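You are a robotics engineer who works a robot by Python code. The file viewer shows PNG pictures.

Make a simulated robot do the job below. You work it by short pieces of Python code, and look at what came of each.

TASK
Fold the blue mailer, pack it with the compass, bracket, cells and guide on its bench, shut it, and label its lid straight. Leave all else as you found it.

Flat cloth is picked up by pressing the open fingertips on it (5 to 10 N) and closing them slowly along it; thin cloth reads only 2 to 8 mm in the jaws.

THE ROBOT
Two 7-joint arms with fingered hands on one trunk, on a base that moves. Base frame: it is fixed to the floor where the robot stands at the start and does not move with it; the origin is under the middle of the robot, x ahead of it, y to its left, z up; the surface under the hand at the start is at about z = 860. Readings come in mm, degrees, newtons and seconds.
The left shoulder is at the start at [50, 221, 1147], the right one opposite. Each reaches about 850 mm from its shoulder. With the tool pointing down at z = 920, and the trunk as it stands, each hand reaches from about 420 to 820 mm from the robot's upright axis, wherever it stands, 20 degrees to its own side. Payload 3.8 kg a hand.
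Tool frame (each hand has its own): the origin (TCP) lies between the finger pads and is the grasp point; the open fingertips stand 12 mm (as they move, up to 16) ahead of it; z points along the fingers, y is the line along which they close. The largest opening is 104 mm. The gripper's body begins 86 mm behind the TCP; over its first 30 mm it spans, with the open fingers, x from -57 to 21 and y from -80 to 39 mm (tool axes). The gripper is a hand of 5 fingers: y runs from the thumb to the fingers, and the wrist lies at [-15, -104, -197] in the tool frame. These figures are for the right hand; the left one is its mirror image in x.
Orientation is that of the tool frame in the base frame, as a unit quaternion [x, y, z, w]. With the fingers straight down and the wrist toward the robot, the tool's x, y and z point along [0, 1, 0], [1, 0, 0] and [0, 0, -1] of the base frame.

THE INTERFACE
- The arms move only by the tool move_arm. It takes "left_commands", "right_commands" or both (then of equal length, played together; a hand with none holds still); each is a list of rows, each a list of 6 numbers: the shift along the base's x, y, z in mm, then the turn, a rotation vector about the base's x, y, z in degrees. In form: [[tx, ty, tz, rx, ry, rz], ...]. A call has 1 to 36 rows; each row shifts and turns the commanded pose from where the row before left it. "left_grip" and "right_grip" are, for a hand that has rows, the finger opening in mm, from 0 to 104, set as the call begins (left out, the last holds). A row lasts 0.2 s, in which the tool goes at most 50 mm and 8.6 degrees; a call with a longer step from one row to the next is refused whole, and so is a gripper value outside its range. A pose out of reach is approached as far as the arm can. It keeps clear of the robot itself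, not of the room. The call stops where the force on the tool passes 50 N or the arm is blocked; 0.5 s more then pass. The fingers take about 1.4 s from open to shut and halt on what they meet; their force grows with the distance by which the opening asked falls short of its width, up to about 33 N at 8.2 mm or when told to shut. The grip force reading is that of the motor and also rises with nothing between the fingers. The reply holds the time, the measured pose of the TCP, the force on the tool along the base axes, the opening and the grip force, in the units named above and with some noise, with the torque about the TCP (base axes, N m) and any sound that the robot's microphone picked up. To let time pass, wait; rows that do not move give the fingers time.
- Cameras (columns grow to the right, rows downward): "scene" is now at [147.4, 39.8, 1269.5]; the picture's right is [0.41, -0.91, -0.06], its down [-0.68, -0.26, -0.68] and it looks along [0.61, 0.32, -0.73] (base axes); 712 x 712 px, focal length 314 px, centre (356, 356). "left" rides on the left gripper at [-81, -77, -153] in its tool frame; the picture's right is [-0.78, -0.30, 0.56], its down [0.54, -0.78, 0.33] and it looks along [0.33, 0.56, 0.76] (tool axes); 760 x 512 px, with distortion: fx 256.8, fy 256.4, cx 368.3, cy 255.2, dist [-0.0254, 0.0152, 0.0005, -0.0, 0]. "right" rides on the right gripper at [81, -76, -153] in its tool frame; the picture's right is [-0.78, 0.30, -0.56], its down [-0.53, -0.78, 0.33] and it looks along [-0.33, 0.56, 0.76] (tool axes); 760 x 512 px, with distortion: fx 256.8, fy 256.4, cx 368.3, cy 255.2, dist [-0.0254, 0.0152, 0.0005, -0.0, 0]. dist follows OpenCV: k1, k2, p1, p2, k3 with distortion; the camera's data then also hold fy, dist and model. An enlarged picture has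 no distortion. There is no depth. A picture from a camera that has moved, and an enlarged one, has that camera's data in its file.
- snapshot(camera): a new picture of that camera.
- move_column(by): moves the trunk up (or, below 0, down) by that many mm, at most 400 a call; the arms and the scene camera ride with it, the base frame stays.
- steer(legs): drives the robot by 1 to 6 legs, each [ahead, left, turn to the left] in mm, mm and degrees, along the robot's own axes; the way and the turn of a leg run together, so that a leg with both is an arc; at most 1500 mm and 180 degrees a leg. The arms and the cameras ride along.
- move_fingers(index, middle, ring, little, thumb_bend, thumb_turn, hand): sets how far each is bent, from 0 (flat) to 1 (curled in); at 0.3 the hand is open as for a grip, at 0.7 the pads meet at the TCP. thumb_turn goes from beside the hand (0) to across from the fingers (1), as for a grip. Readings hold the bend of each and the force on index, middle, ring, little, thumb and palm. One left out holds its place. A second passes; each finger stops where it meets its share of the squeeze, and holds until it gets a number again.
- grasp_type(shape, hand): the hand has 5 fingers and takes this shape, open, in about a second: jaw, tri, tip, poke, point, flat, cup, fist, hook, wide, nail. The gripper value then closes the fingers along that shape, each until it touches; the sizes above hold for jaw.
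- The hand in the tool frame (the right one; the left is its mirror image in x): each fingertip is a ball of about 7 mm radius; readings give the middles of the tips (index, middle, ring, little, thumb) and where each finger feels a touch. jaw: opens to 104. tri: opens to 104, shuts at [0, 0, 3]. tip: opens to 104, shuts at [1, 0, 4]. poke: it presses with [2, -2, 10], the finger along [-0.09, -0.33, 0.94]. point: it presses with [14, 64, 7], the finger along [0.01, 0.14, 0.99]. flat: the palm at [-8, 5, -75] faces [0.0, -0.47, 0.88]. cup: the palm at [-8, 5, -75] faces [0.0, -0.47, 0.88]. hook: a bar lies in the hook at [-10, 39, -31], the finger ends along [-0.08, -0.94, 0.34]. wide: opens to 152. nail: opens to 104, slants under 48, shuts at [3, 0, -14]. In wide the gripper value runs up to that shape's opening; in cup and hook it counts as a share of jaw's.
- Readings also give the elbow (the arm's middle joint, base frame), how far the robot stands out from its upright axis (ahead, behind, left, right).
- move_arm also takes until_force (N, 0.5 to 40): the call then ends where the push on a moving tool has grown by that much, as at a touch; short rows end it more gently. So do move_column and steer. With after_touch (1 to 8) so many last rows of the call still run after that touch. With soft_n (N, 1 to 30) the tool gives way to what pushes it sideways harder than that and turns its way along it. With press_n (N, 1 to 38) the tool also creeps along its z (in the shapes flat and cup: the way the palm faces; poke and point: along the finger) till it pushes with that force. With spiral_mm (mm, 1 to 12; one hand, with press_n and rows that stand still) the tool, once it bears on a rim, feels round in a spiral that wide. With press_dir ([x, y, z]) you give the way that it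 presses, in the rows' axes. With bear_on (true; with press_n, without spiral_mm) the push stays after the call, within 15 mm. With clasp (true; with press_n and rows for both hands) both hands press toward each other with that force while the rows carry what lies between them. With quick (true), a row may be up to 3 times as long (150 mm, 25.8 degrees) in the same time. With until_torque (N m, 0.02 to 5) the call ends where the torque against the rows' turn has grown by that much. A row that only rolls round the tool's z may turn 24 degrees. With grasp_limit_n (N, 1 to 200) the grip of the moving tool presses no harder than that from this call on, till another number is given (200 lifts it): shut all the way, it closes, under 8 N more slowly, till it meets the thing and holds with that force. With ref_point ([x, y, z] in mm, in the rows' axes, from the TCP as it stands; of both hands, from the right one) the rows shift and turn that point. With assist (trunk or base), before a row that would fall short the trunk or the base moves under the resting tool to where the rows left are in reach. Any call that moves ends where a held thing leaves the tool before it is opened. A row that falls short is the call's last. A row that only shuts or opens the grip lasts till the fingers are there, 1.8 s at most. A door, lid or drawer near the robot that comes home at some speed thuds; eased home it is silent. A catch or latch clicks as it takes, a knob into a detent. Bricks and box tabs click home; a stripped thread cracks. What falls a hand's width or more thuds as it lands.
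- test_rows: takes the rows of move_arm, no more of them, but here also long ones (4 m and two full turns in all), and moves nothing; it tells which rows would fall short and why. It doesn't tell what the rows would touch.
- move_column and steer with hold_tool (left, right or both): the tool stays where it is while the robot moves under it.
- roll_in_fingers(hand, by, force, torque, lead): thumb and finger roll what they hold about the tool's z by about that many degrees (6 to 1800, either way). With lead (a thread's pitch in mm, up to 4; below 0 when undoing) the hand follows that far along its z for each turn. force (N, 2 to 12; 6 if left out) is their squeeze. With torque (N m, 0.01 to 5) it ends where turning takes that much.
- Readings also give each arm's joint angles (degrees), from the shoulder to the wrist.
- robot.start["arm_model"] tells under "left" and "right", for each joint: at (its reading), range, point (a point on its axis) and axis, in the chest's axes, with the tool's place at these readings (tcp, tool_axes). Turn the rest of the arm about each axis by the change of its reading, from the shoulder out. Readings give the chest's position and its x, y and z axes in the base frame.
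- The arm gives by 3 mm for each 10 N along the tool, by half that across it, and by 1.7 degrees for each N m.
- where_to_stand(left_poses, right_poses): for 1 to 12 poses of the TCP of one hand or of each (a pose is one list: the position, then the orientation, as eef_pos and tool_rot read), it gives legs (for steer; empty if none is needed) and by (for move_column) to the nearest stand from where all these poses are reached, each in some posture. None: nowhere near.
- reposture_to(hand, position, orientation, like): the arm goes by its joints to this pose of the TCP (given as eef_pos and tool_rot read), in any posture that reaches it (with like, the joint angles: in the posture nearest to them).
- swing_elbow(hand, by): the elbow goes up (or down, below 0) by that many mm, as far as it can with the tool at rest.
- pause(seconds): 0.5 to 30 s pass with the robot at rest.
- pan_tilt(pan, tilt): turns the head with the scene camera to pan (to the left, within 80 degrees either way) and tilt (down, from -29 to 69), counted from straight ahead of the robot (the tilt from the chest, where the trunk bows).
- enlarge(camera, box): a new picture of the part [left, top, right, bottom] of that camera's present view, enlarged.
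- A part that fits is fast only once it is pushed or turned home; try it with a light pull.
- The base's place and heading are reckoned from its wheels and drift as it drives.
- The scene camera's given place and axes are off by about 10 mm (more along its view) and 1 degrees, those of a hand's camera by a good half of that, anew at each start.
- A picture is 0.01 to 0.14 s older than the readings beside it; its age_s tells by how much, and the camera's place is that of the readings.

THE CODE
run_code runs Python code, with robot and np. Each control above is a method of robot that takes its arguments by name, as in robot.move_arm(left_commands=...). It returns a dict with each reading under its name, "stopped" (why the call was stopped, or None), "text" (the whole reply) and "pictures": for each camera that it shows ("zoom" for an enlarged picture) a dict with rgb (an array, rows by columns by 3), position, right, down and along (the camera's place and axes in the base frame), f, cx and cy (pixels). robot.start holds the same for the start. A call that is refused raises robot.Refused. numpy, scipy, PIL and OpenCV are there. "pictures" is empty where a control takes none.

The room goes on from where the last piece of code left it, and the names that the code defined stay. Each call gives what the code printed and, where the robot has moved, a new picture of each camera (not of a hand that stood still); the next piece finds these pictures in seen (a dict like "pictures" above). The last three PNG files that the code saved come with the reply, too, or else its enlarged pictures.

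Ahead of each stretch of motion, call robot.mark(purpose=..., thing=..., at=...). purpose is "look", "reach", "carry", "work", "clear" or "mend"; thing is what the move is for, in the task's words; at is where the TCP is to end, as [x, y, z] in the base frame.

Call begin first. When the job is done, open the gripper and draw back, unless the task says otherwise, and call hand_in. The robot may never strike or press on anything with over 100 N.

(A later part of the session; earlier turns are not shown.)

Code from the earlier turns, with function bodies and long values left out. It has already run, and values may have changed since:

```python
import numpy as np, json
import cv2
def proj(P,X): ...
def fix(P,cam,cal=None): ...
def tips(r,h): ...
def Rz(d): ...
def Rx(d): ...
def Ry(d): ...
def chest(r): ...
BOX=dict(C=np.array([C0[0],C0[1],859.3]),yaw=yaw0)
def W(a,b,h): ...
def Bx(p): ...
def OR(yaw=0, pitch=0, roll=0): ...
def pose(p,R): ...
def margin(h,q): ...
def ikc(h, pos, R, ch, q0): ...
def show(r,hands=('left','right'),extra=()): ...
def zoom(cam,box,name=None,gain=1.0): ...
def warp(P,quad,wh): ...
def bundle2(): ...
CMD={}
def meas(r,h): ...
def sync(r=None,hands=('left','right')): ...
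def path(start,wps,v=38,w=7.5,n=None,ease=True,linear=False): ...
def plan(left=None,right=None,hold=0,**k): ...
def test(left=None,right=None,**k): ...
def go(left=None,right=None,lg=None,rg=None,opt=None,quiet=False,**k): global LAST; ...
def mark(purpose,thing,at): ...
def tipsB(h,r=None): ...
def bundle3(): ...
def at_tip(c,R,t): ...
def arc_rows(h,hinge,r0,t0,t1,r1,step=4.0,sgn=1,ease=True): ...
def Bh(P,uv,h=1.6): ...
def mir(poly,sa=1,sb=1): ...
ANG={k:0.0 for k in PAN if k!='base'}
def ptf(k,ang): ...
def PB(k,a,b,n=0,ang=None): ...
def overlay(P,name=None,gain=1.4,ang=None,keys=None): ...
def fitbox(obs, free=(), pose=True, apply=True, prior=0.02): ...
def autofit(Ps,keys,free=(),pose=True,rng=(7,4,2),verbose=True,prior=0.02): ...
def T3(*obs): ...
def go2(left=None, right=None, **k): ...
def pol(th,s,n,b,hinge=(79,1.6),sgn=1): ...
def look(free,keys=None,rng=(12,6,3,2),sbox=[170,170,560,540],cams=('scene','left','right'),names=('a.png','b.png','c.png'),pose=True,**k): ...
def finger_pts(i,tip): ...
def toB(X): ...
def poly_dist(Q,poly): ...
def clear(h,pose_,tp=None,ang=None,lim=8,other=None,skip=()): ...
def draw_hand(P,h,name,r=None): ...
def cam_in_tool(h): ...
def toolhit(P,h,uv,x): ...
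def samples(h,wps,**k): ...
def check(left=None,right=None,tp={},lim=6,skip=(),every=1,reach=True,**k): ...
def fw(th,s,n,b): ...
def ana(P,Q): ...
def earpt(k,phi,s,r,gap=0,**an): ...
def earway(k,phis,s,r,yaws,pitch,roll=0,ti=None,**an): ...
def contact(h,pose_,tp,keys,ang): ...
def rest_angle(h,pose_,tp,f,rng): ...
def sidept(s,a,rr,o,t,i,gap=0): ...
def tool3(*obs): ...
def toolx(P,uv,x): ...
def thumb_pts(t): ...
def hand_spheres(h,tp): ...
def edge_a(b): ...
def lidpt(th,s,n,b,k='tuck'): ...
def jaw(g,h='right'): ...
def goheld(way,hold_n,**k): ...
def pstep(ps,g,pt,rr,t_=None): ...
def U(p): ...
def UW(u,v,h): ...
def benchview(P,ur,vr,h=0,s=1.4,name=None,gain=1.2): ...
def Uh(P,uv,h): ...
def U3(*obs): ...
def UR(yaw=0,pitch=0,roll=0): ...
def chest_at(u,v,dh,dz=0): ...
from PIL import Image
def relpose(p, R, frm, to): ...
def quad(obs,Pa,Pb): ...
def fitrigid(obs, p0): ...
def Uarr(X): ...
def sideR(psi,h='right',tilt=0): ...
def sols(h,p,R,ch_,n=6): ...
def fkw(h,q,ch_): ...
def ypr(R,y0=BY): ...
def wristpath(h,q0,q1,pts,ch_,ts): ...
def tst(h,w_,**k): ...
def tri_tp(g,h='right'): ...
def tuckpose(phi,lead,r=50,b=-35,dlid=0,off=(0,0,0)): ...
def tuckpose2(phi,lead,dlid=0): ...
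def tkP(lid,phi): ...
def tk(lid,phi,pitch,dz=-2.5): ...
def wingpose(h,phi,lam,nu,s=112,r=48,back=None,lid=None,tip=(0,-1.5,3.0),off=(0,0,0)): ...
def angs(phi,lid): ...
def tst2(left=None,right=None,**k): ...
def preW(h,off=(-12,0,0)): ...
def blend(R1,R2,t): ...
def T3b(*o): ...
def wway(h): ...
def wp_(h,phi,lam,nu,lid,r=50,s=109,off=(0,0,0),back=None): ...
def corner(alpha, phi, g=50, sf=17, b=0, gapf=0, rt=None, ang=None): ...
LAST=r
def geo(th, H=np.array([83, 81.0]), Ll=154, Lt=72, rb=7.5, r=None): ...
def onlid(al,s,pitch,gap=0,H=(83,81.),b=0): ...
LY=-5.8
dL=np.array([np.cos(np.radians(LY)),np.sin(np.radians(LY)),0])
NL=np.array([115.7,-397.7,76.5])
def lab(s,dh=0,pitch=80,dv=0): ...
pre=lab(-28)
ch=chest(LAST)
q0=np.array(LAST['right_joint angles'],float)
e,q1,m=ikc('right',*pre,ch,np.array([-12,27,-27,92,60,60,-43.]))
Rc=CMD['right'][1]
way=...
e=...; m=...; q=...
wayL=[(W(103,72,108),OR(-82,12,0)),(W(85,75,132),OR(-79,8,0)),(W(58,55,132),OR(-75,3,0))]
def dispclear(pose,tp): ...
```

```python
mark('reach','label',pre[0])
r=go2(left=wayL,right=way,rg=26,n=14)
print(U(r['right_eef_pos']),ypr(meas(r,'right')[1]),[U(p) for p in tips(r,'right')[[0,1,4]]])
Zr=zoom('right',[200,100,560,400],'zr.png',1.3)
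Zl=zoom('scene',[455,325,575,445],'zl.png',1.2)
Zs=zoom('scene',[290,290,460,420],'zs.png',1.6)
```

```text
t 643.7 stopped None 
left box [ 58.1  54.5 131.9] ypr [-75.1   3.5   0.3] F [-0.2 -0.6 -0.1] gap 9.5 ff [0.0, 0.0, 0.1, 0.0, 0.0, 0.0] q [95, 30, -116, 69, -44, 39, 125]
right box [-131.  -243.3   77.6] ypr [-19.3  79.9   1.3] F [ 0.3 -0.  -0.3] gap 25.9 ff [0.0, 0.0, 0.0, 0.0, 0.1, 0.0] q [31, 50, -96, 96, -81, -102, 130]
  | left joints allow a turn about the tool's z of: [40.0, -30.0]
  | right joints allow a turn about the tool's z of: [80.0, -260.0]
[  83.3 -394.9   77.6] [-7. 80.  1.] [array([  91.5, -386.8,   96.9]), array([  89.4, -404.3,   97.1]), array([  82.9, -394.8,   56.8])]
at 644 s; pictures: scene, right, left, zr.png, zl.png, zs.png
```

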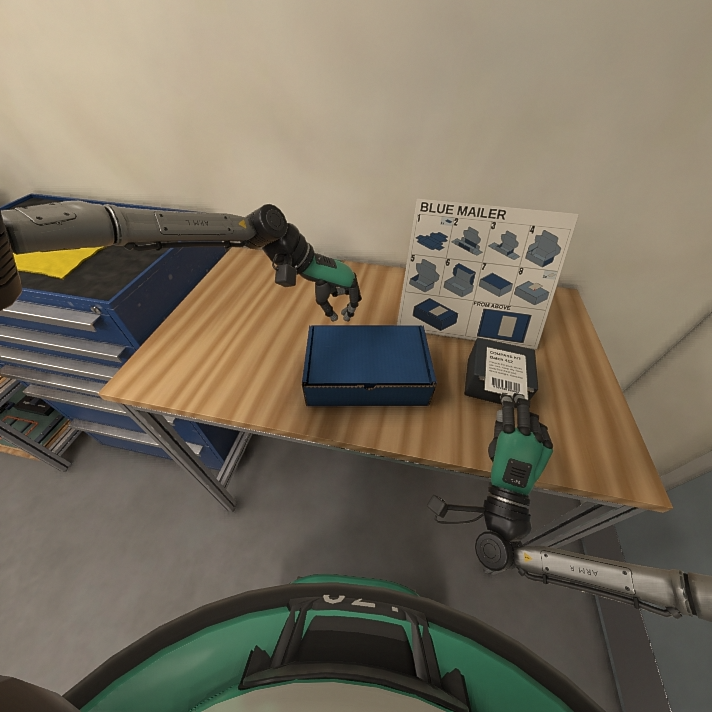

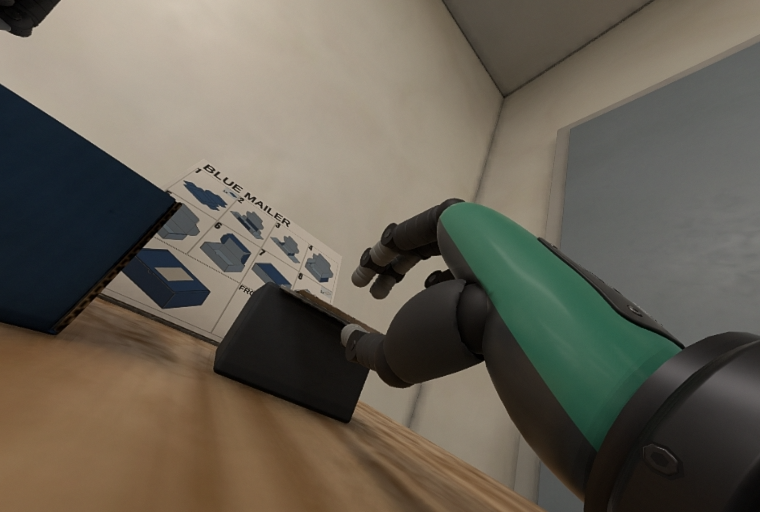

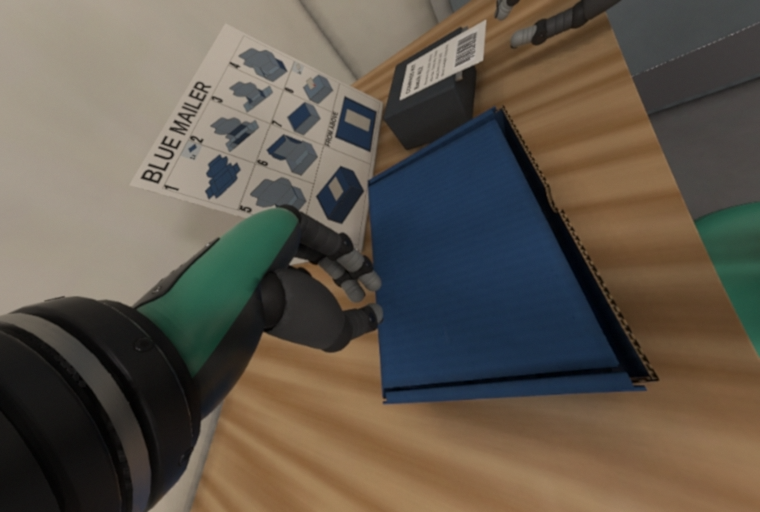

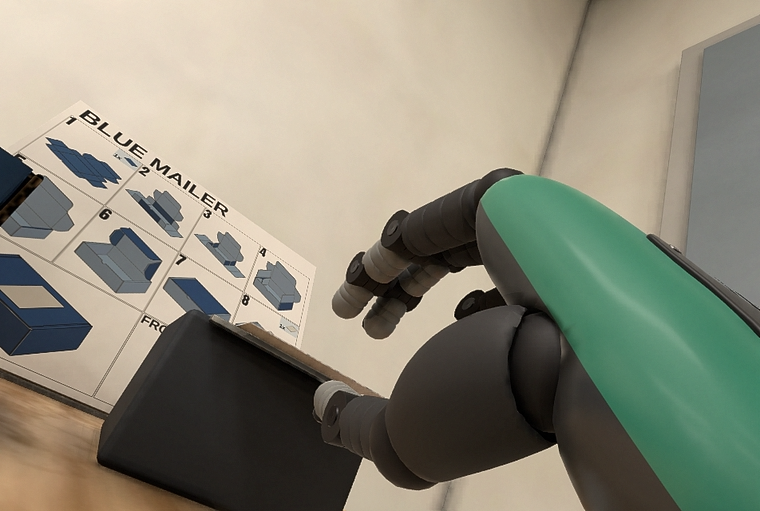

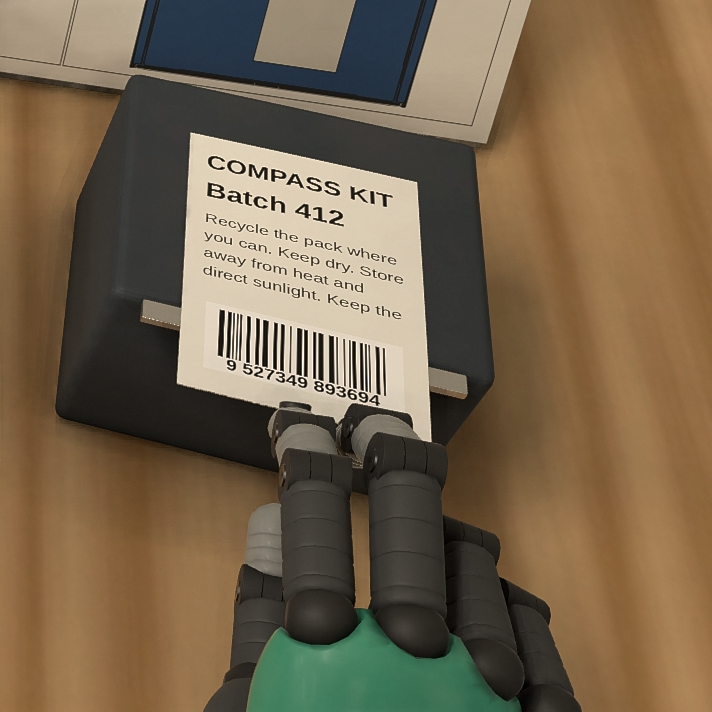

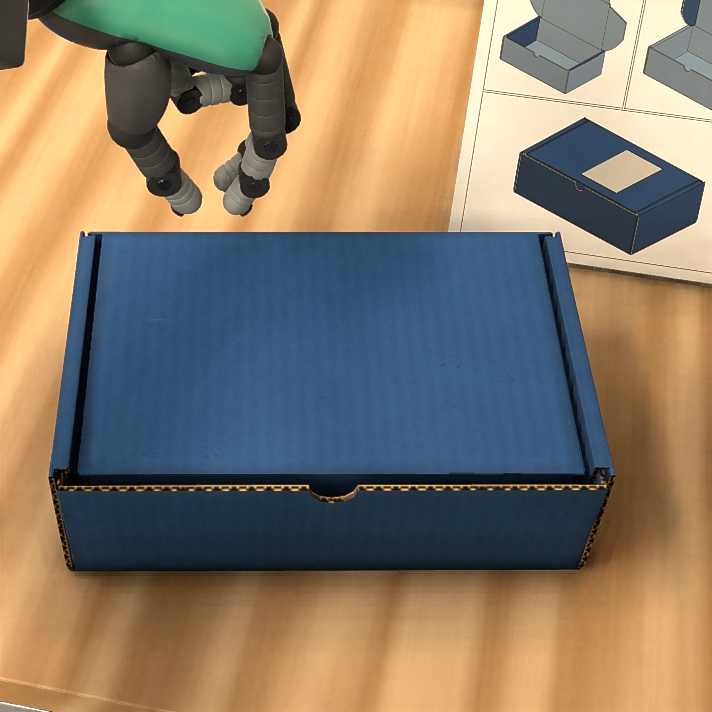

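```python
ZL=zoom('left',[385,0,565,121],'zL.png',1.6)
ZR=zoom('right',[270,255,400,345],'zr.png',1.7)
def dots(P,X,name,gain=1.6,col=(255,255,0)):
    im=np.ascontiguousarray(np.clip(P['rgb']*gain,0,255).astype(np.uint8)); F=fix(P,P['cam'])
    for x in X:
        uv=proj(F,np.array(x,float))
        if np.isfinite(uv).all(): cv2.circle(im,tuple(np.int32(np.round(uv-0.5))),3,col,-1,cv2.LINE_AA)
    Image.fromarray(im).save(name)
LC=[UW(233.6,-371.5,76.5),UW(226.3,-447.4,76.5),UW(111.8,-435.2,76.5),UW(119.6,-360.1,76.5)]
X=LC+list(tips(LAST,'right')[[0,1,4]])
dots(ZL,X,'zL.png'); dots(ZR,X,'zr.png'); dots(Zl,X,'zl.png',1.2)
```

```text
at 644 s; pictures: zL.png, zr.png, zl.png
```

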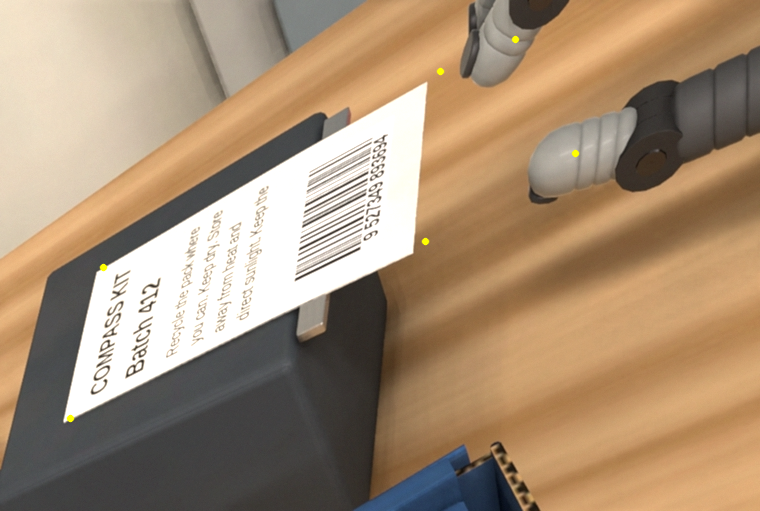

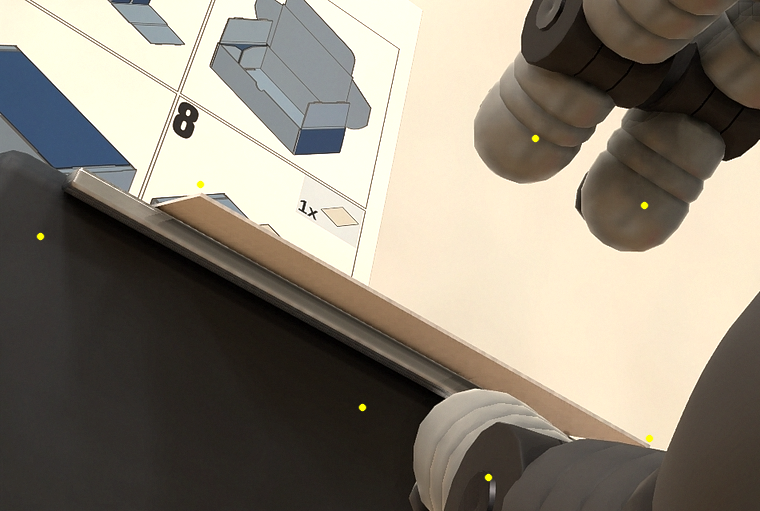

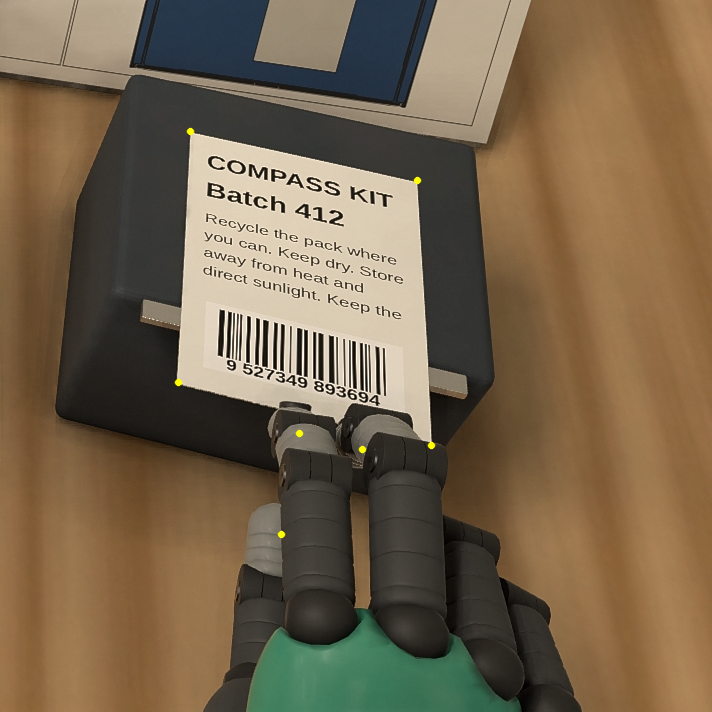

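```python
print('NL',U3((ZR,(202,194)),(Zl,(177.5,383.5))),U3((ZL,(414,253)),(Zl,(177.5,383.5))),U3((ZR,(202,194)),(ZL,(414,253)),(Zl,(177.5,383.5))))
print('NR',U3((ZR,(652,449)),(Zl,(431.5,446.5))),U3((ZL,(427,82)),(Zl,(431.5,446.5))))
print('FL',U3((ZL,(64,421)),(Zl,(190,132.5))),'FR',U3((ZL,(97,270)),(Zl,(417.5,181.5))))
print('bar left',U3((ZR,(79,170)),(Zl,(140,316))),U3((ZL,(325,330)),(Zl,(140,316))))
print('thumb',U3((ZL,(560,166)),(Zl,(271,527))),U3((ZR,(468,475)),(Zl,(271,527))),U(tips(LAST,'right')[4]))
print('index',U3((ZL,(495,62)),(ZR,(527,130))),U(tips(LAST,'right')[0]))
```

```text
NL (array([ 120. , -360.6,   75.5]), array([0.4, 0.4])) (array([ 122.5, -361.3,   73.8]), array([0.8, 0.8])) (array([ 121.8, -360.9,   75. ]), array([1.1, 1.1, 1.1]))
NR (array([ 112. , -436. ,   75.4]), array([0.4, 0.4])) (array([ 114.9, -437.3,   73.9]), array([1.2, 1.2]))
FL (array([ 235.8, -372.3,   75.4]), array([1.1, 1.1])) FR (array([ 228.4, -448.4,   75.6]), array([1.1, 1.1]))
bar left (array([ 145.7, -350.8,   75. ]), array([0.7, 0.7])) (array([ 148.1, -351.1,   72.8]), array([0.4, 0.4]))
thumb (array([  86.3, -392.5,   56.5]), array([0.8, 0.8])) (array([  85.1, -392.7,   56.3]), array([0.7, 0.7])) [  82.9 -394.8   56.8]
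index (array([  95.7, -386. ,   97.1]), array([1.9, 1.9])) [  91.5 -386.8   96.9]
at 644 s; pictures: none, as the robot has not moved
```

```python
LY=-5.9; dL=np.array([np.cos(np.radians(LY)),np.sin(np.radians(LY)),0]); NL=np.array([114.7,-400.3,75.4])
pk=lab(12)
mark('reach','label',pk[0])
r=go(right=[lab(-8),pk],n=4,quiet=True); print(r['stopped'],U(r['right_eef_pos']),U(pk[0]),ypr(meas(r,'right')[1]),r['right_ft_force'],r['right_finger forces'])
if not r['stopped'] and max(r['right_finger forces'])<0.6:
    r=go(right=[pk],n=1,rg=0,opt=dict(grasp_limit_n=10))
print([U(p) for p in tips(r,'right')[[0,1,4]]],r['right_fingertips'])
ZL=zoom('left',[385,0,565,121],'zL.png',1.4)
ZR=zoom('right',[290,240,440,345],'zr.png',1.7)
Zl=zoom('scene',[455,325,575,445],'zl.png',1.2)
```

```text
None [ 123.6 -399.1   75.7] [ 123.3 -401.2   76.4] [-7. 80.  1.] [-0.1, 0.3, 0.3] [0.1, 0.0, 0.1, 0.0, 0.0, 0.0]
t 646.5 stopped None 
left box [ 57.8  54.5 132. ] ypr [-75.1   3.5   0.3] F [-0.3 -0.1  0. ] gap 9.5 ff [0.0, 0.0, 0.1, 0.0, 0.0, 0.0] q [95, 30, -116, 69, -44, 39, 125]
right box [ -93.  -255.7   77.3] ypr [-19.5  80.    1.3] F [ 0.8 -0.4  3.4] gap 0.0 ff [5.8, 3.8, 0.1, 0.0, 2.3, 0.0] q [33, 48, -93, 91, -79, -98, 133]
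  | right joints allow a turn about the tool's z of: [90.0, -270.0]
[array([ 128.5, -389.3,   80.1]), array([ 126.5, -408.4,   80.7]), array([ 124.4, -399.3,   69. ])] [[10.1, 3.5, 3.9], [-9.1, 4.2, 3.8], [-24.9, -7.3, -56.8], [-36.0, -8.1, -63.5], [-0.3, -7.9, 2.8]]
at 647 s; pictures: scene, right, zL.png, zr.png, zl.png
```

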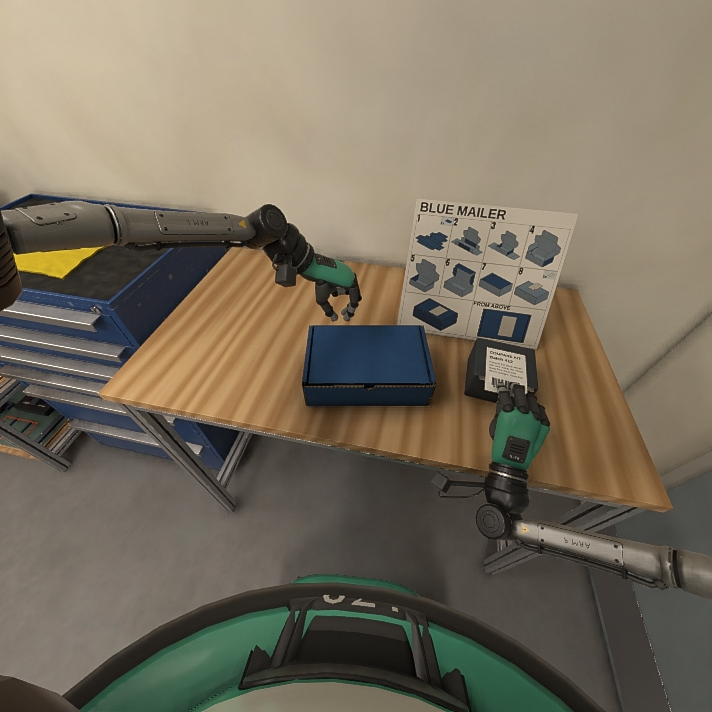

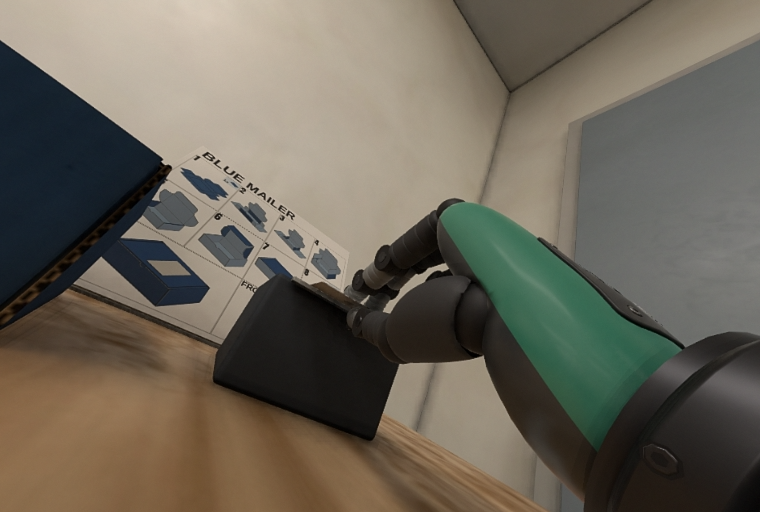

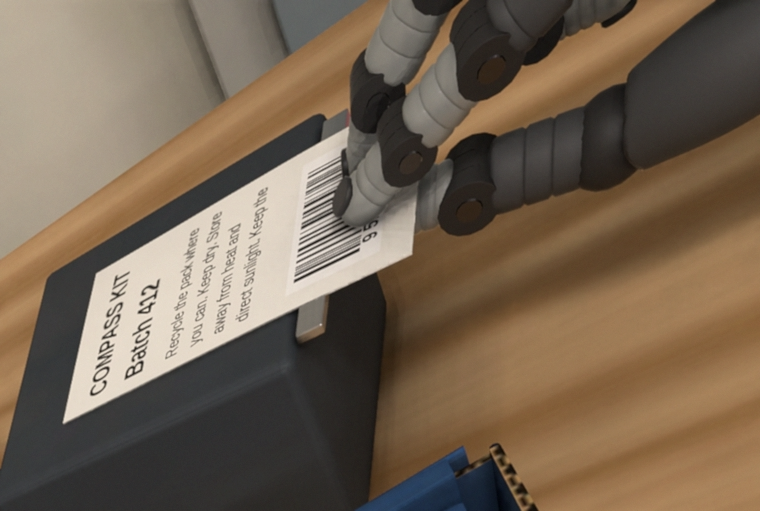

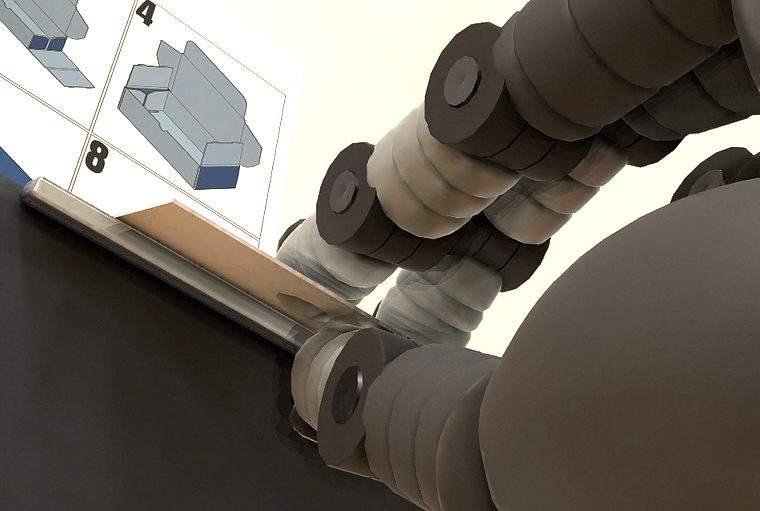

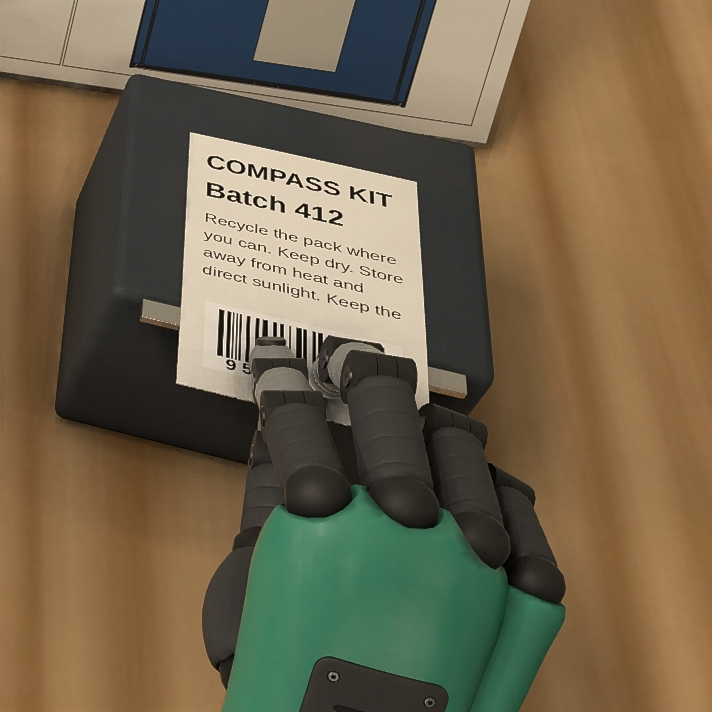

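```python
w=[lab(8,3),lab(-3,7),lab(-18,16)]
mark('work','label',w[-1][0])
r=go(right=w,n=7,opt=dict(until_force=12))
print([U(p) for p in tips(r,'right')[[0,1,4]]],r['right_fingertips'],r['right_ft_torque'] if 'right_ft_torque' in r else '')
ZL=zoom('left',[385,0,565,121],'zL.png',1.4)
ZR=zoom('right',[250,220,440,365],'zr.png',1.7)
Zl=zoom('scene',[455,325,575,445],'zl.png',1.2)
```

```text
t 648.5 stopped None 
left box [ 58.   54.3 131.4] ypr [-75.2   2.9   0.3] F [ 0.1  0.6 -0.1] gap 9.5 ff [0.1, 0.0, 0.0, 0.1, 0.0, 0.0] q [96, 30, -116, 69, -44, 39, 126]
right box [-121.2 -248.6   93. ] ypr [-19.3  79.8   1.1] F [0.  0.  0.8] gap 0.0 ff [4.7, 4.3, 0.0, 0.0, 9.2, 0.0] q [33, 52, -96, 99, -80, -101, 129]
  | right joints allow a turn about the tool's z of: [90.0, -260.0]
[array([  98.9, -389.5,   95.1]), array([  98.2, -406.5,   96.5]), array([  94.9, -397.7,   85.8])] [[8.9, 2.8, 3.6], [-8.0, 4.4, 4.4], [-25.3, -5.5, -66.3], [-37.1, -4.2, -70.0], [0.3, -6.9, 2.2]]
at 649 s; pictures: scene, right, zL.png, zr.png, zl.png
```

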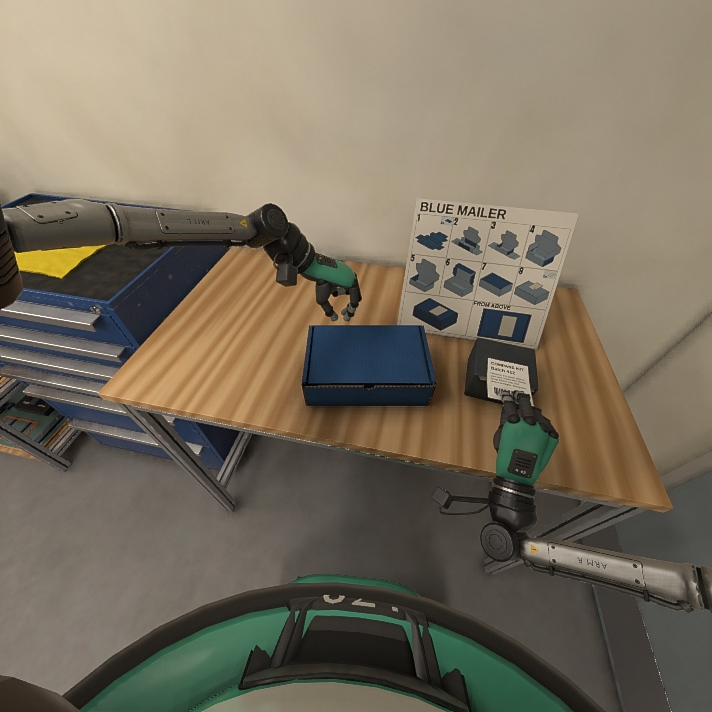

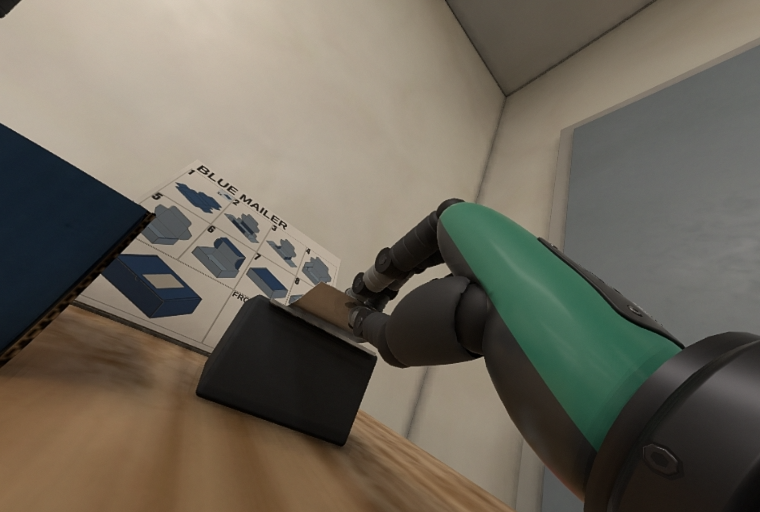

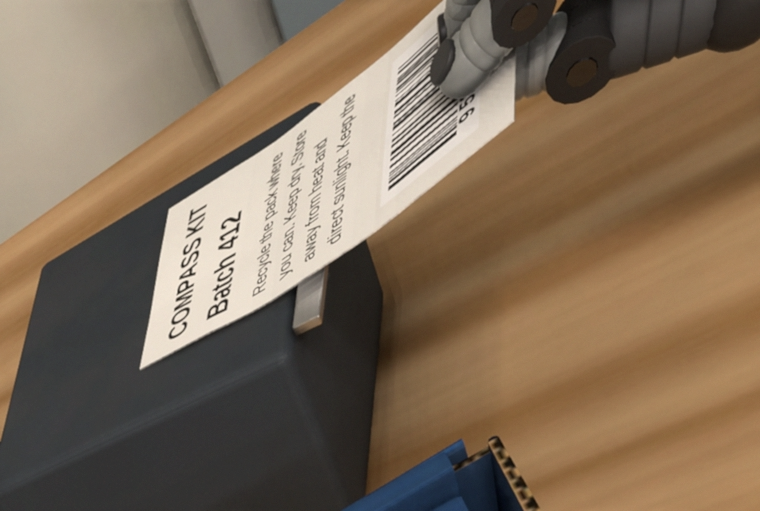

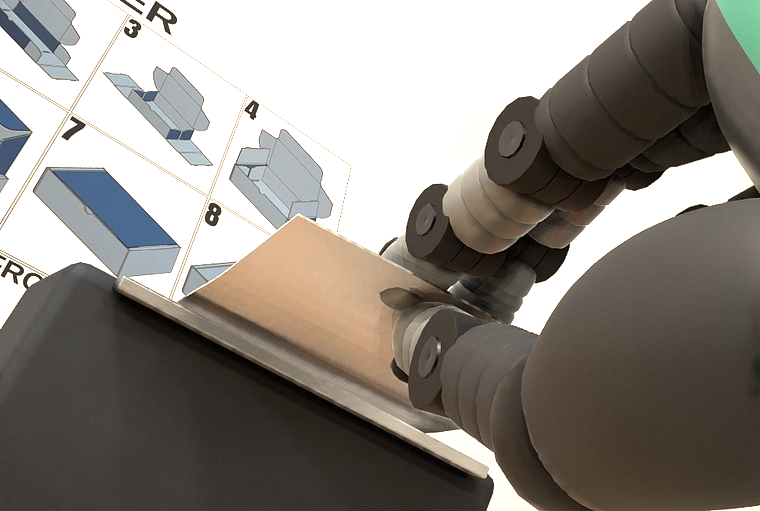

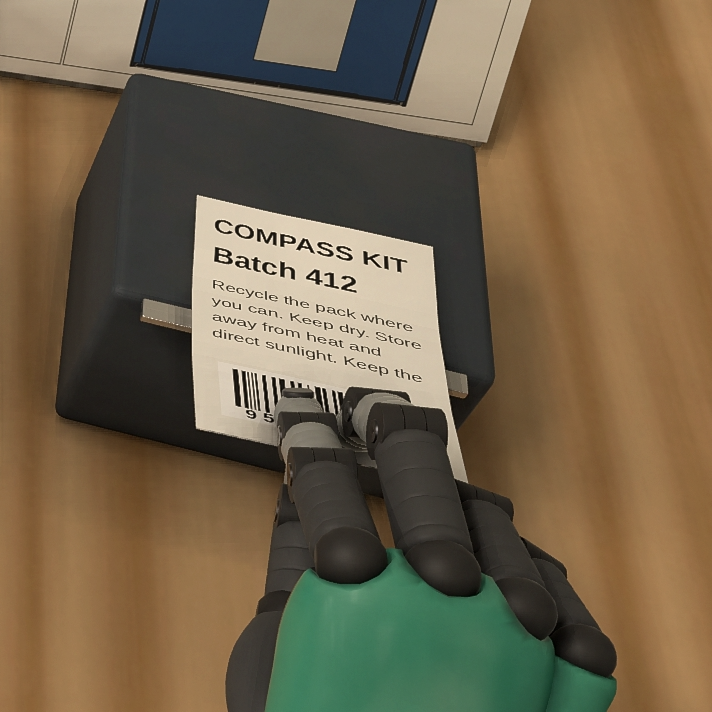

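```python
Rh=OR(1,82,0)
w=[(UW(94,-392,135),UR(-5,81,0)),(UW(100,-345,178),UR(-2,82,0)),(UW(108,-260,188),UR(6,82,0)),(W(-56,-28,178),Rh)]
check(right=w,tp={'right':np.array(LAST['right_fingertips'])},lim=15)
mark('carry','label',w[-1][0])
r=go(right=w,n=12,hold=2)
print(r['right_fingertips'])
ZL=zoom('left',[330,60,700,330],'zL.png',1.4)
Zs=zoom('scene',[300,300,460,460],'zs.png',1.4)
```

```text
9 rows: every row is in reach
t 651.4 stopped None 
left box [ 57.8  54.4 131.8] ypr [-75.2   2.9   0.3] F [ 0.2 -0.2 -0.1] gap 9.5 ff [0.1, 0.0, 0.1, 0.0, 0.1, 0.1] q [96, 30, -116, 69, -44, 39, 126]
right box [-56.8 -25.5 179.6] ypr [-0.1 81.7  1. ] F [ 0.1 -0.6 -0.1] gap 0.0 ff [4.6, 4.4, 0.0, 0.1, 8.6, 0.0] q [43, 32, -94, 102, -81, -84, 115]
  | right joints allow a turn about the tool's z of: [120.0, -280.0]
[[8.9, 2.8, 3.6], [-8.0, 4.4, 4.4], [-25.3, -5.5, -66.3], [-37.1, -4.2, -70.0], [0.3, -6.9, 2.2]]
at 651 s; pictures: scene, right, zL.png, zs.png
```

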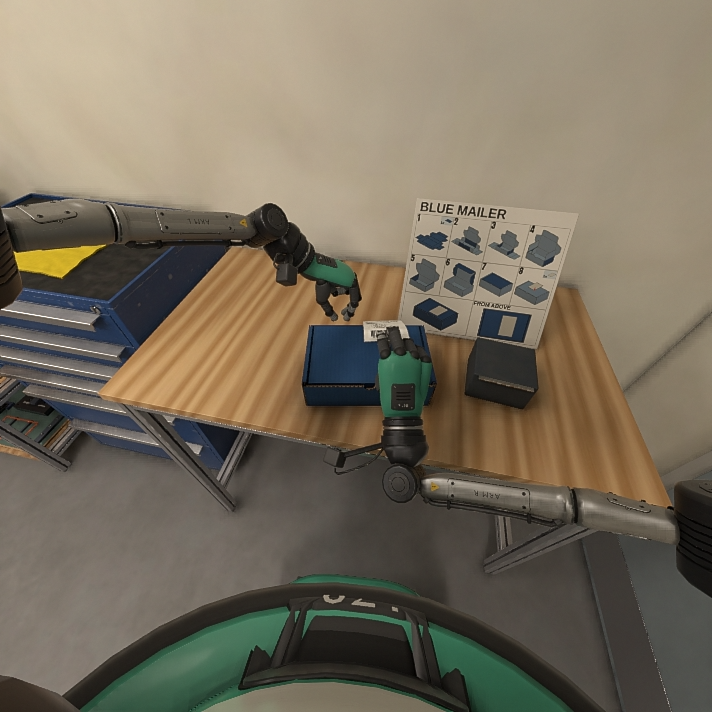

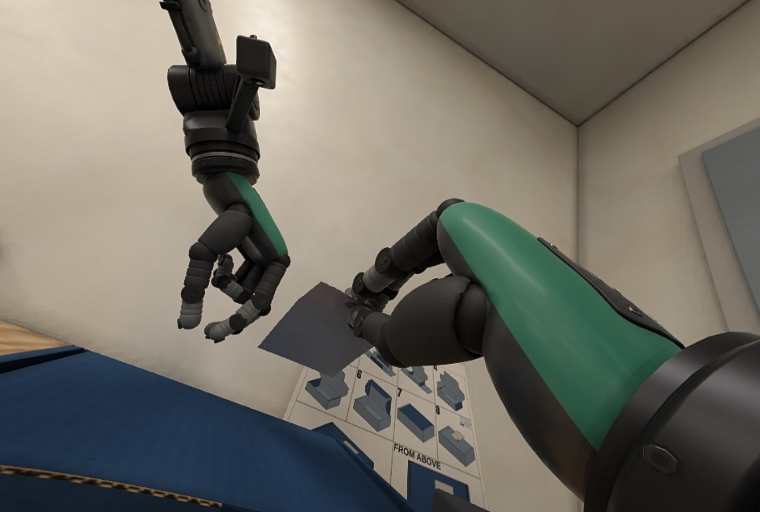

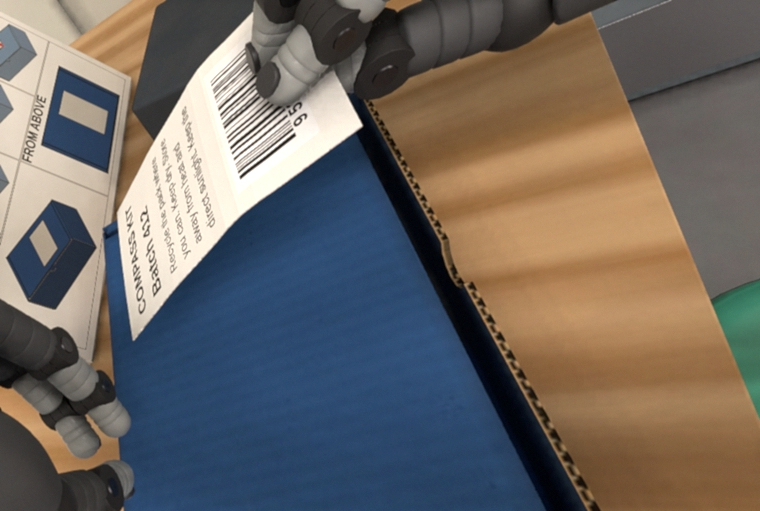

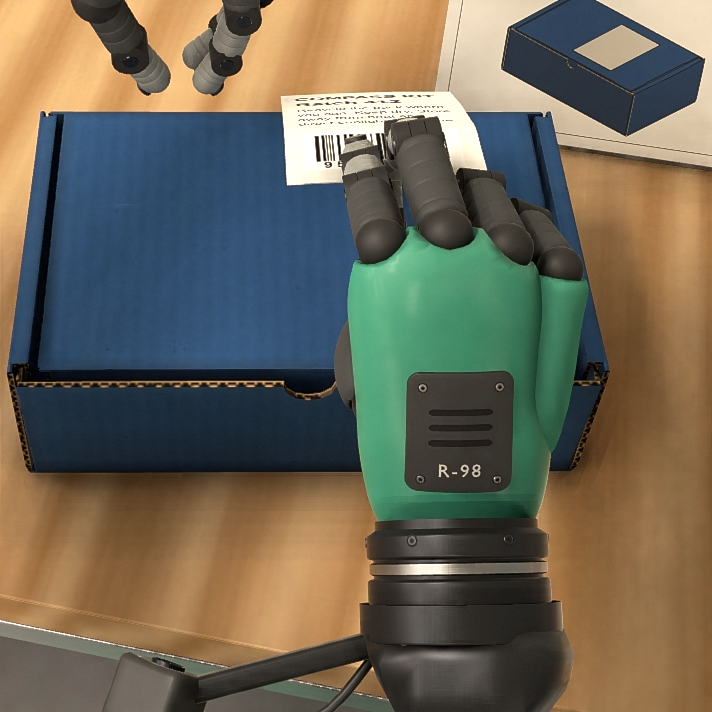

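```python
ZR=zoom('right',[240,270,400,385],'zr.png',1.8)
Zs=zoom('scene',[355,305,420,370],'zs.png',1.1)
ZL=zoom('left',[330,30,570,260],'zL.png',1.3)
```

```text
at 651 s; pictures: zr.png, zs.png, zL.png
```

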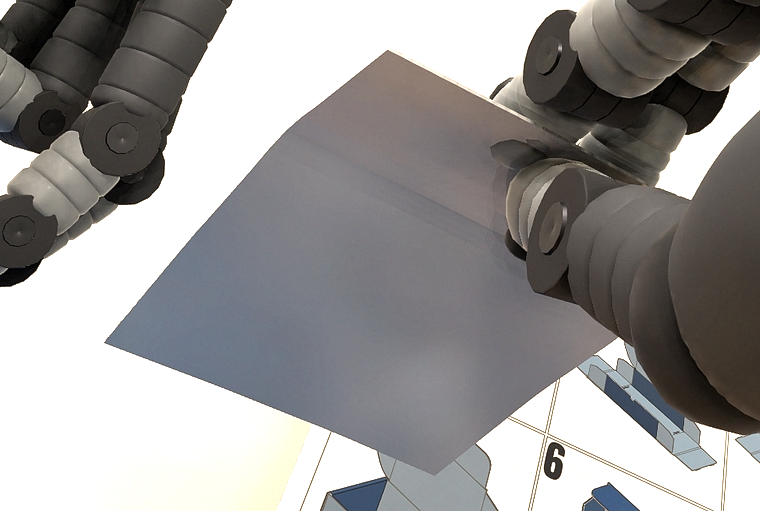

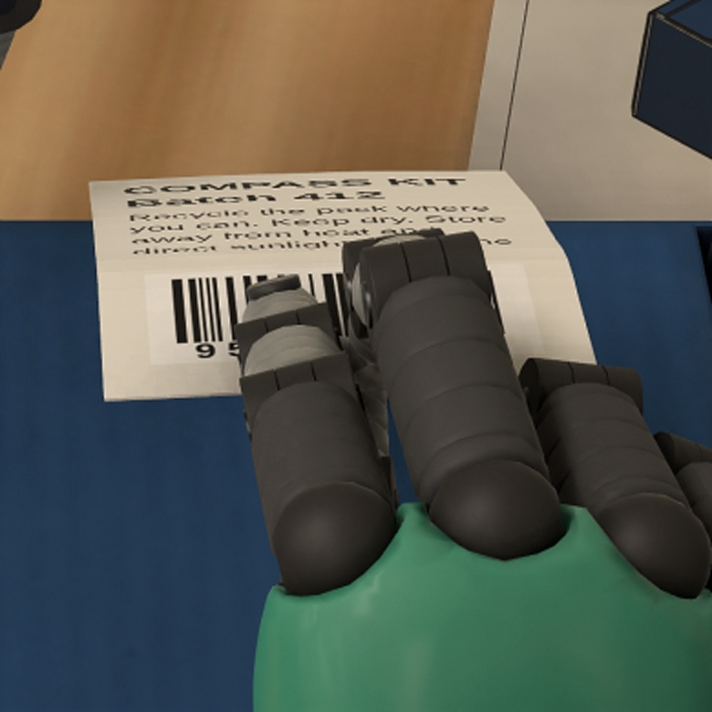

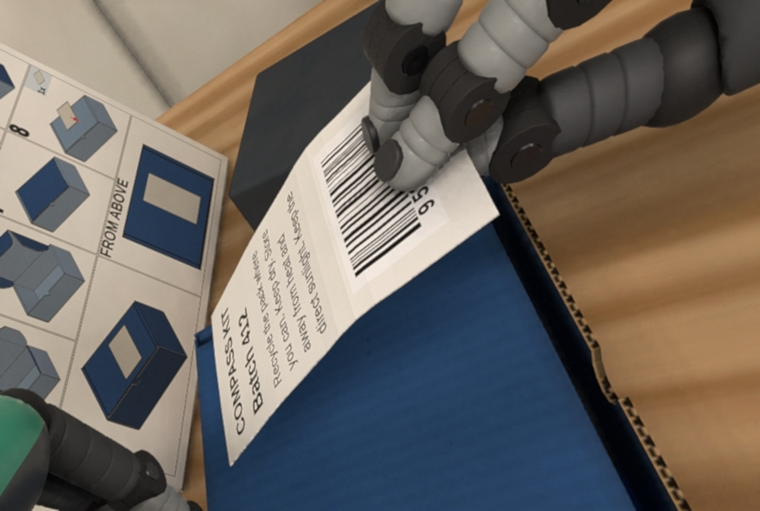

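```python
obs={'FL':[(ZR,(105,343)),(Zs,(89,181.5)),(ZL,(230,466))],
     'FR':[(ZR,(435,475)),(Zs,(500.5,170)),(ZL,(211,316))],
     'NL':[(ZR,(388,50)),(Zs,(105,401)),(ZL,(499,215))],
     'KL':[(ZR,(289,128)),(Zs,(97,272)),(ZL,(355,319))],
     'KR':[(Zs,(566,256)),(ZL,(304,152))]}
LB={}
for k,o in obs.items():
    print(k,T3b(*o), T3b(*o[-2:]), T3b(*o[:2])); LB[k]=T3b(*o)[0]
print('len',np.linalg.norm(LB['FL']-LB['KL']),np.linalg.norm(LB['KL']-LB['NL']),'wid',np.linalg.norm(LB['FL']-LB['FR']))
print(tipsB('right')[[0,1,4]])
ZL2=zoom('left',[340,60,720,440],'zL2.png',1.8)
Zs2=zoom('scene',[295,290,445,440],'zs2.png',1.7)
```

```text
FL (array([ 41. ,   8.8, 130. ]), array([0.3, 0.8, 0.7])) (array([ 41.1,   9. , 129.9]), array([0.7, 0.7])) (array([ 39.7,   9. , 130.2]), array([0.3, 0.3]))
FR (array([ 40.8, -66.7, 133.2]), array([0.6, 1.2, 1.1])) (array([ 40.4, -66. , 134. ]), array([1.1, 1.1])) (array([ 39.5, -66.1, 133.1]), array([0.5, 0.5]))
NL (array([-61.8,  10.2, 177.8]), array([0.4, 1. , 0.8])) (array([-61.7,  10.4, 177.7]), array([0.8, 0.8])) (array([-62.8,  10.5, 177.8]), array([0.4, 0.4]))
KL (array([-24.7,  10.1, 169.7]), array([0.6, 1. , 0.7])) (array([-24.6,  10.4, 169.6]), array([0.9, 0.9])) (array([-25.9,  10.4, 169.7]), array([0.5, 0.5]))
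KR (array([-23.4, -65.3, 172.2]), array([0.8, 0.8])) (array([-23.4, -65.3, 172.2]), array([0.8, 0.8])) (array([-23.4, -65.3, 172.2]), array([0.8, 0.8]))
len 76.77414929518919 37.97407010053044 wid 75.56804880371068
[[-52.99 -16.5  181.88]
 [-51.71 -33.39 183.3 ]
 [-55.64 -25.12 172.46]]
at 651 s; pictures: zL2.png, zs2.png
```

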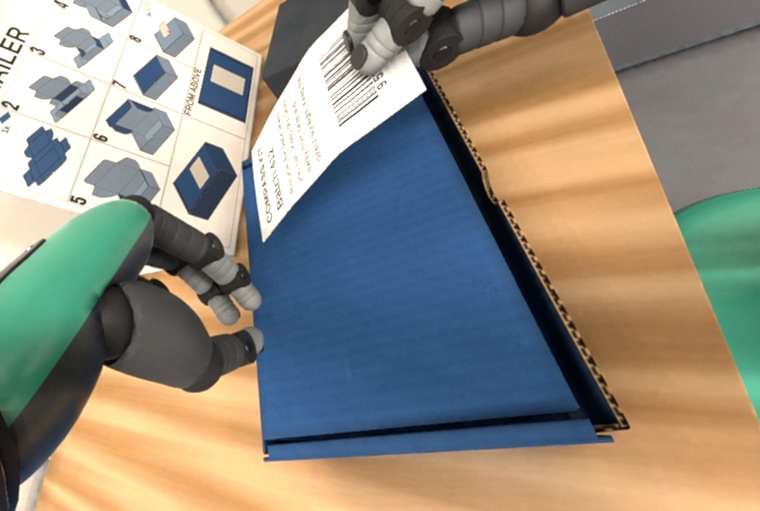

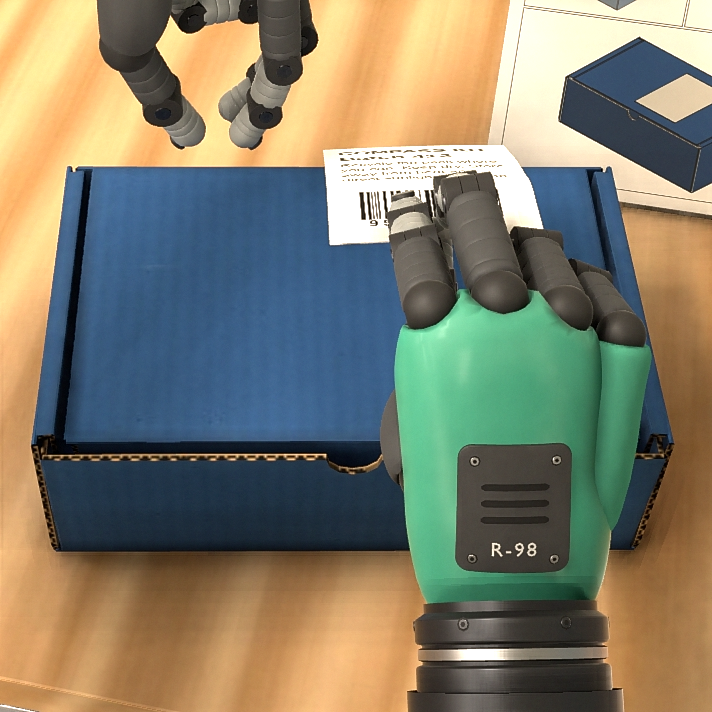

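```python
print('lid BL',T3b((ZL2,(266,440)),(Zs2,(91.5,168))))
print('lid FL',T3b((ZL2,(580,409)),(Zs2,(65,441))))
print('wall BL',T3b((ZL2,(264,462)),(Zs2,(67,167))))
print('wall BR',T3b((ZL2,(243,159)),(Zs2,(612,167))))
print('notch L',T3b((ZL2,(496,202)),(Zs2,(326,457))))
for n,uv,h in [('lid BL',(91.5,168),81),('lid BR',(588,168),81),('lid FL',(65,441),78),('lid FR',(647,440),78),('front pt',(380,440.5),78)]:
    print(n,Bh(Zs2,uv,h))
print('L cam hinge line',[Bh(ZL2,uv,81) for uv in [(266,440),(258,368),(249,255)]])
print('L cam crease line',[Bh(ZL2,uv,78) for uv in [(580,409),(500,250),(424,97)]])
```

```text
lid BL (array([ 83.4, 114.7,  79.4]), array([0.1, 0.1]))
lid FL (array([-71.3, 113.5,  74.8]), array([0.2, 0.2]))
wall BL (array([ 89. , 126.8,  74.9]), array([0.2, 0.2]))
wall BR (array([  81.9, -127.9,   82.6]), array([0.6, 0.6]))
notch L (array([-79.7,   8.7,  76.5]), array([1.4, 1.4]))
lid BL [ 81.6 114.5  81. ]
lid BR [  82.1 -116.8   81. ]
lid FL [-73.8 113.1  78. ]
lid FR [ -73.7 -118.4   78. ]
front pt [-73.7 -11.8  78. ]
L cam hinge line [array([ 82.4, 114.7,  81. ]), array([84.4, 70.2, 81. ]), array([ 84.9, -21.4,  81. ])]
L cam crease line [array([-70.9, 113.4,  78. ]), array([-70.7,  36. ,  78. ]), array([-70.9, -91.4,  78. ])]
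at 651 s; pictures: none, as the robot has not moved
```

```python
tpR=np.array(LAST['right_fingertips']); pR,RR=meas(LAST,'right')
nm,Q,rad=hand_spheres('right',tpR)
X,e=T3b((ZR,(552,228)),(ZL,(527,160))); print('thumb joint cap',X,e,np.round((W(*X)-pR)@RR,1))
print([(n,np.round(q,0).tolist(),r_) for n,q,r_ in zip(nm,Q,rad) if n.startswith('th')])
Rr=robot.snapshot(camera='right')['pictures']['right']; Rr['cam']='right'
ZR2=zoom('right',[330,230,530,400],'zr.png',1.8); draw_hand(ZR2,'right','zr.png')
RB=Rz(BOX['yaw'])
Rlab0=RB@Rx(2.1)@RB.T@CMD['right'][1]
def Rlab(dp): return RB@Ry(dp)@RB.T@Rlab0      # dp>0: fingers further down
def lidh(a): return 79.5+(a-83)*(79.5-75.5)/154.5
def thclear(p,R,Q=Q):
    X=toB(p+Q@R.T); o=[]
    for n,x,q in zip(nm,X,rad):
        d1=np.hypot(max(-72-x[0],0),x[2]-lidh(x[0]))-q; d2=np.hypot(max(abs(x[0]+81)-1.5,0),max(x[2]-80,0))-q
        o.append((round(min(d1,d2),1),n,'lid' if d1<d2 else 'wall'))
    return sorted(o)[:2]
for dp in (0,8,14,20,26):
    for h in (116,110,104,98):
        print(dp,h,thclear(W(-44,-19.5,h),Rlab(dp)))
```

```text
thumb joint cap [-73.5 -17.7 164.7] [0.3 0.3] [  8.  -17.1 -14.2]
[('thB', [4.0, -20.0, -88.0], np.float64(15.0)), ('thB', [3.0, -22.0, -75.0], np.float64(18.0)), ('thB', [3.0, -25.0, -63.0], np.float64(18.5)), ('thB', [2.0, -27.0, -50.0], np.float64(16.0)), ('thM', [2.0, -29.0, -38.0], np.float64(10.5)), ('thM', [2.0, -27.0, -28.0], np.float64(10.5)), ('thM', [1.0, -25.0, -19.0], np.float64(10.5)), ('thD', [1.0, -23.0, -9.0], np.float64(9.0)), ('thD', [1.0, -15.0, -3.0], np.float64(9.0)), ('thT', [0.0, -7.0, 2.0], np.float64(8.2))]
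0 116 [(np.float64(2.3), 'thM', 'wall'), (np.float64(3.3), 'thM', 'wall')]
0 110 [(np.float64(-3.4), 'thM', 'wall'), (np.float64(-2.3), 'thM', 'wall')]
0 104 [(np.float64(-7.4), 'thM', 'wall'), (np.float64(-6.5), 'thM', 'wall')]
0 98 [(np.float64(-10.1), 'thM', 'lid'), (np.float64(-8.0), 'thD', 'lid')]
8 116 [(np.float64(7.4), 'thM', 'wall'), (np.float64(8.9), 'thM', 'wall')]
8 110 [(np.float64(1.4), 'thM', 'wall'), (np.float64(3.3), 'thM', 'wall')]
8 104 [(np.float64(-4.5), 'thM', 'wall'), (np.float64(-1.7), 'thM', 'wall')]
8 98 [(np.float64(-9.6), 'thM', 'wall'), (np.float64(-6.7), 'thM', 'lid')]
14 116 [(np.float64(11.1), 'thM', 'wall'), (np.float64(11.4), 'thM', 'wall')]
14 110 [(np.float64(5.1), 'thM', 'wall'), (np.float64(6.2), 'thM', 'wall')]
14 104 [(np.float64(-0.9), 'thM', 'wall'), (np.float64(1.5), 'thM', 'wall')]
14 98 [(np.float64(-6.9), 'thM', 'wall'), (np.float64(-4.4), 'thD', 'lid')]
20 116 [(np.float64(13.6), 'thM', 'wall'), (np.float64(15.0), 'thM', 'wall')]
20 110 [(np.float64(8.0), 'thM', 'wall'), (np.float64(9.0), 'thM', 'wall')]
20 104 [(np.float64(2.7), 'thM', 'wall'), (np.float64(3.0), 'thM', 'wall')]
20 98 [(np.float64(-3.0), 'thM', 'wall'), (np.float64(-2.5), 'thD', 'lid')]
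26 116 [(np.float64(16.1), 'thM', 'wall'), (np.float64(17.5), 'thD', 'lid')]
26 110 [(np.float64(10.3), 'thM', 'wall'), (np.float64(11.5), 'thD', 'lid')]
26 104 [(np.float64(4.7), 'thM', 'wall'), (np.float64(5.5), 'thD', 'lid')]
26 98 [(np.float64(-0.5), 'thD', 'lid'), (np.float64(-0.4), 'thM', 'wall')]
at 651 s; pictures: zr.png
```

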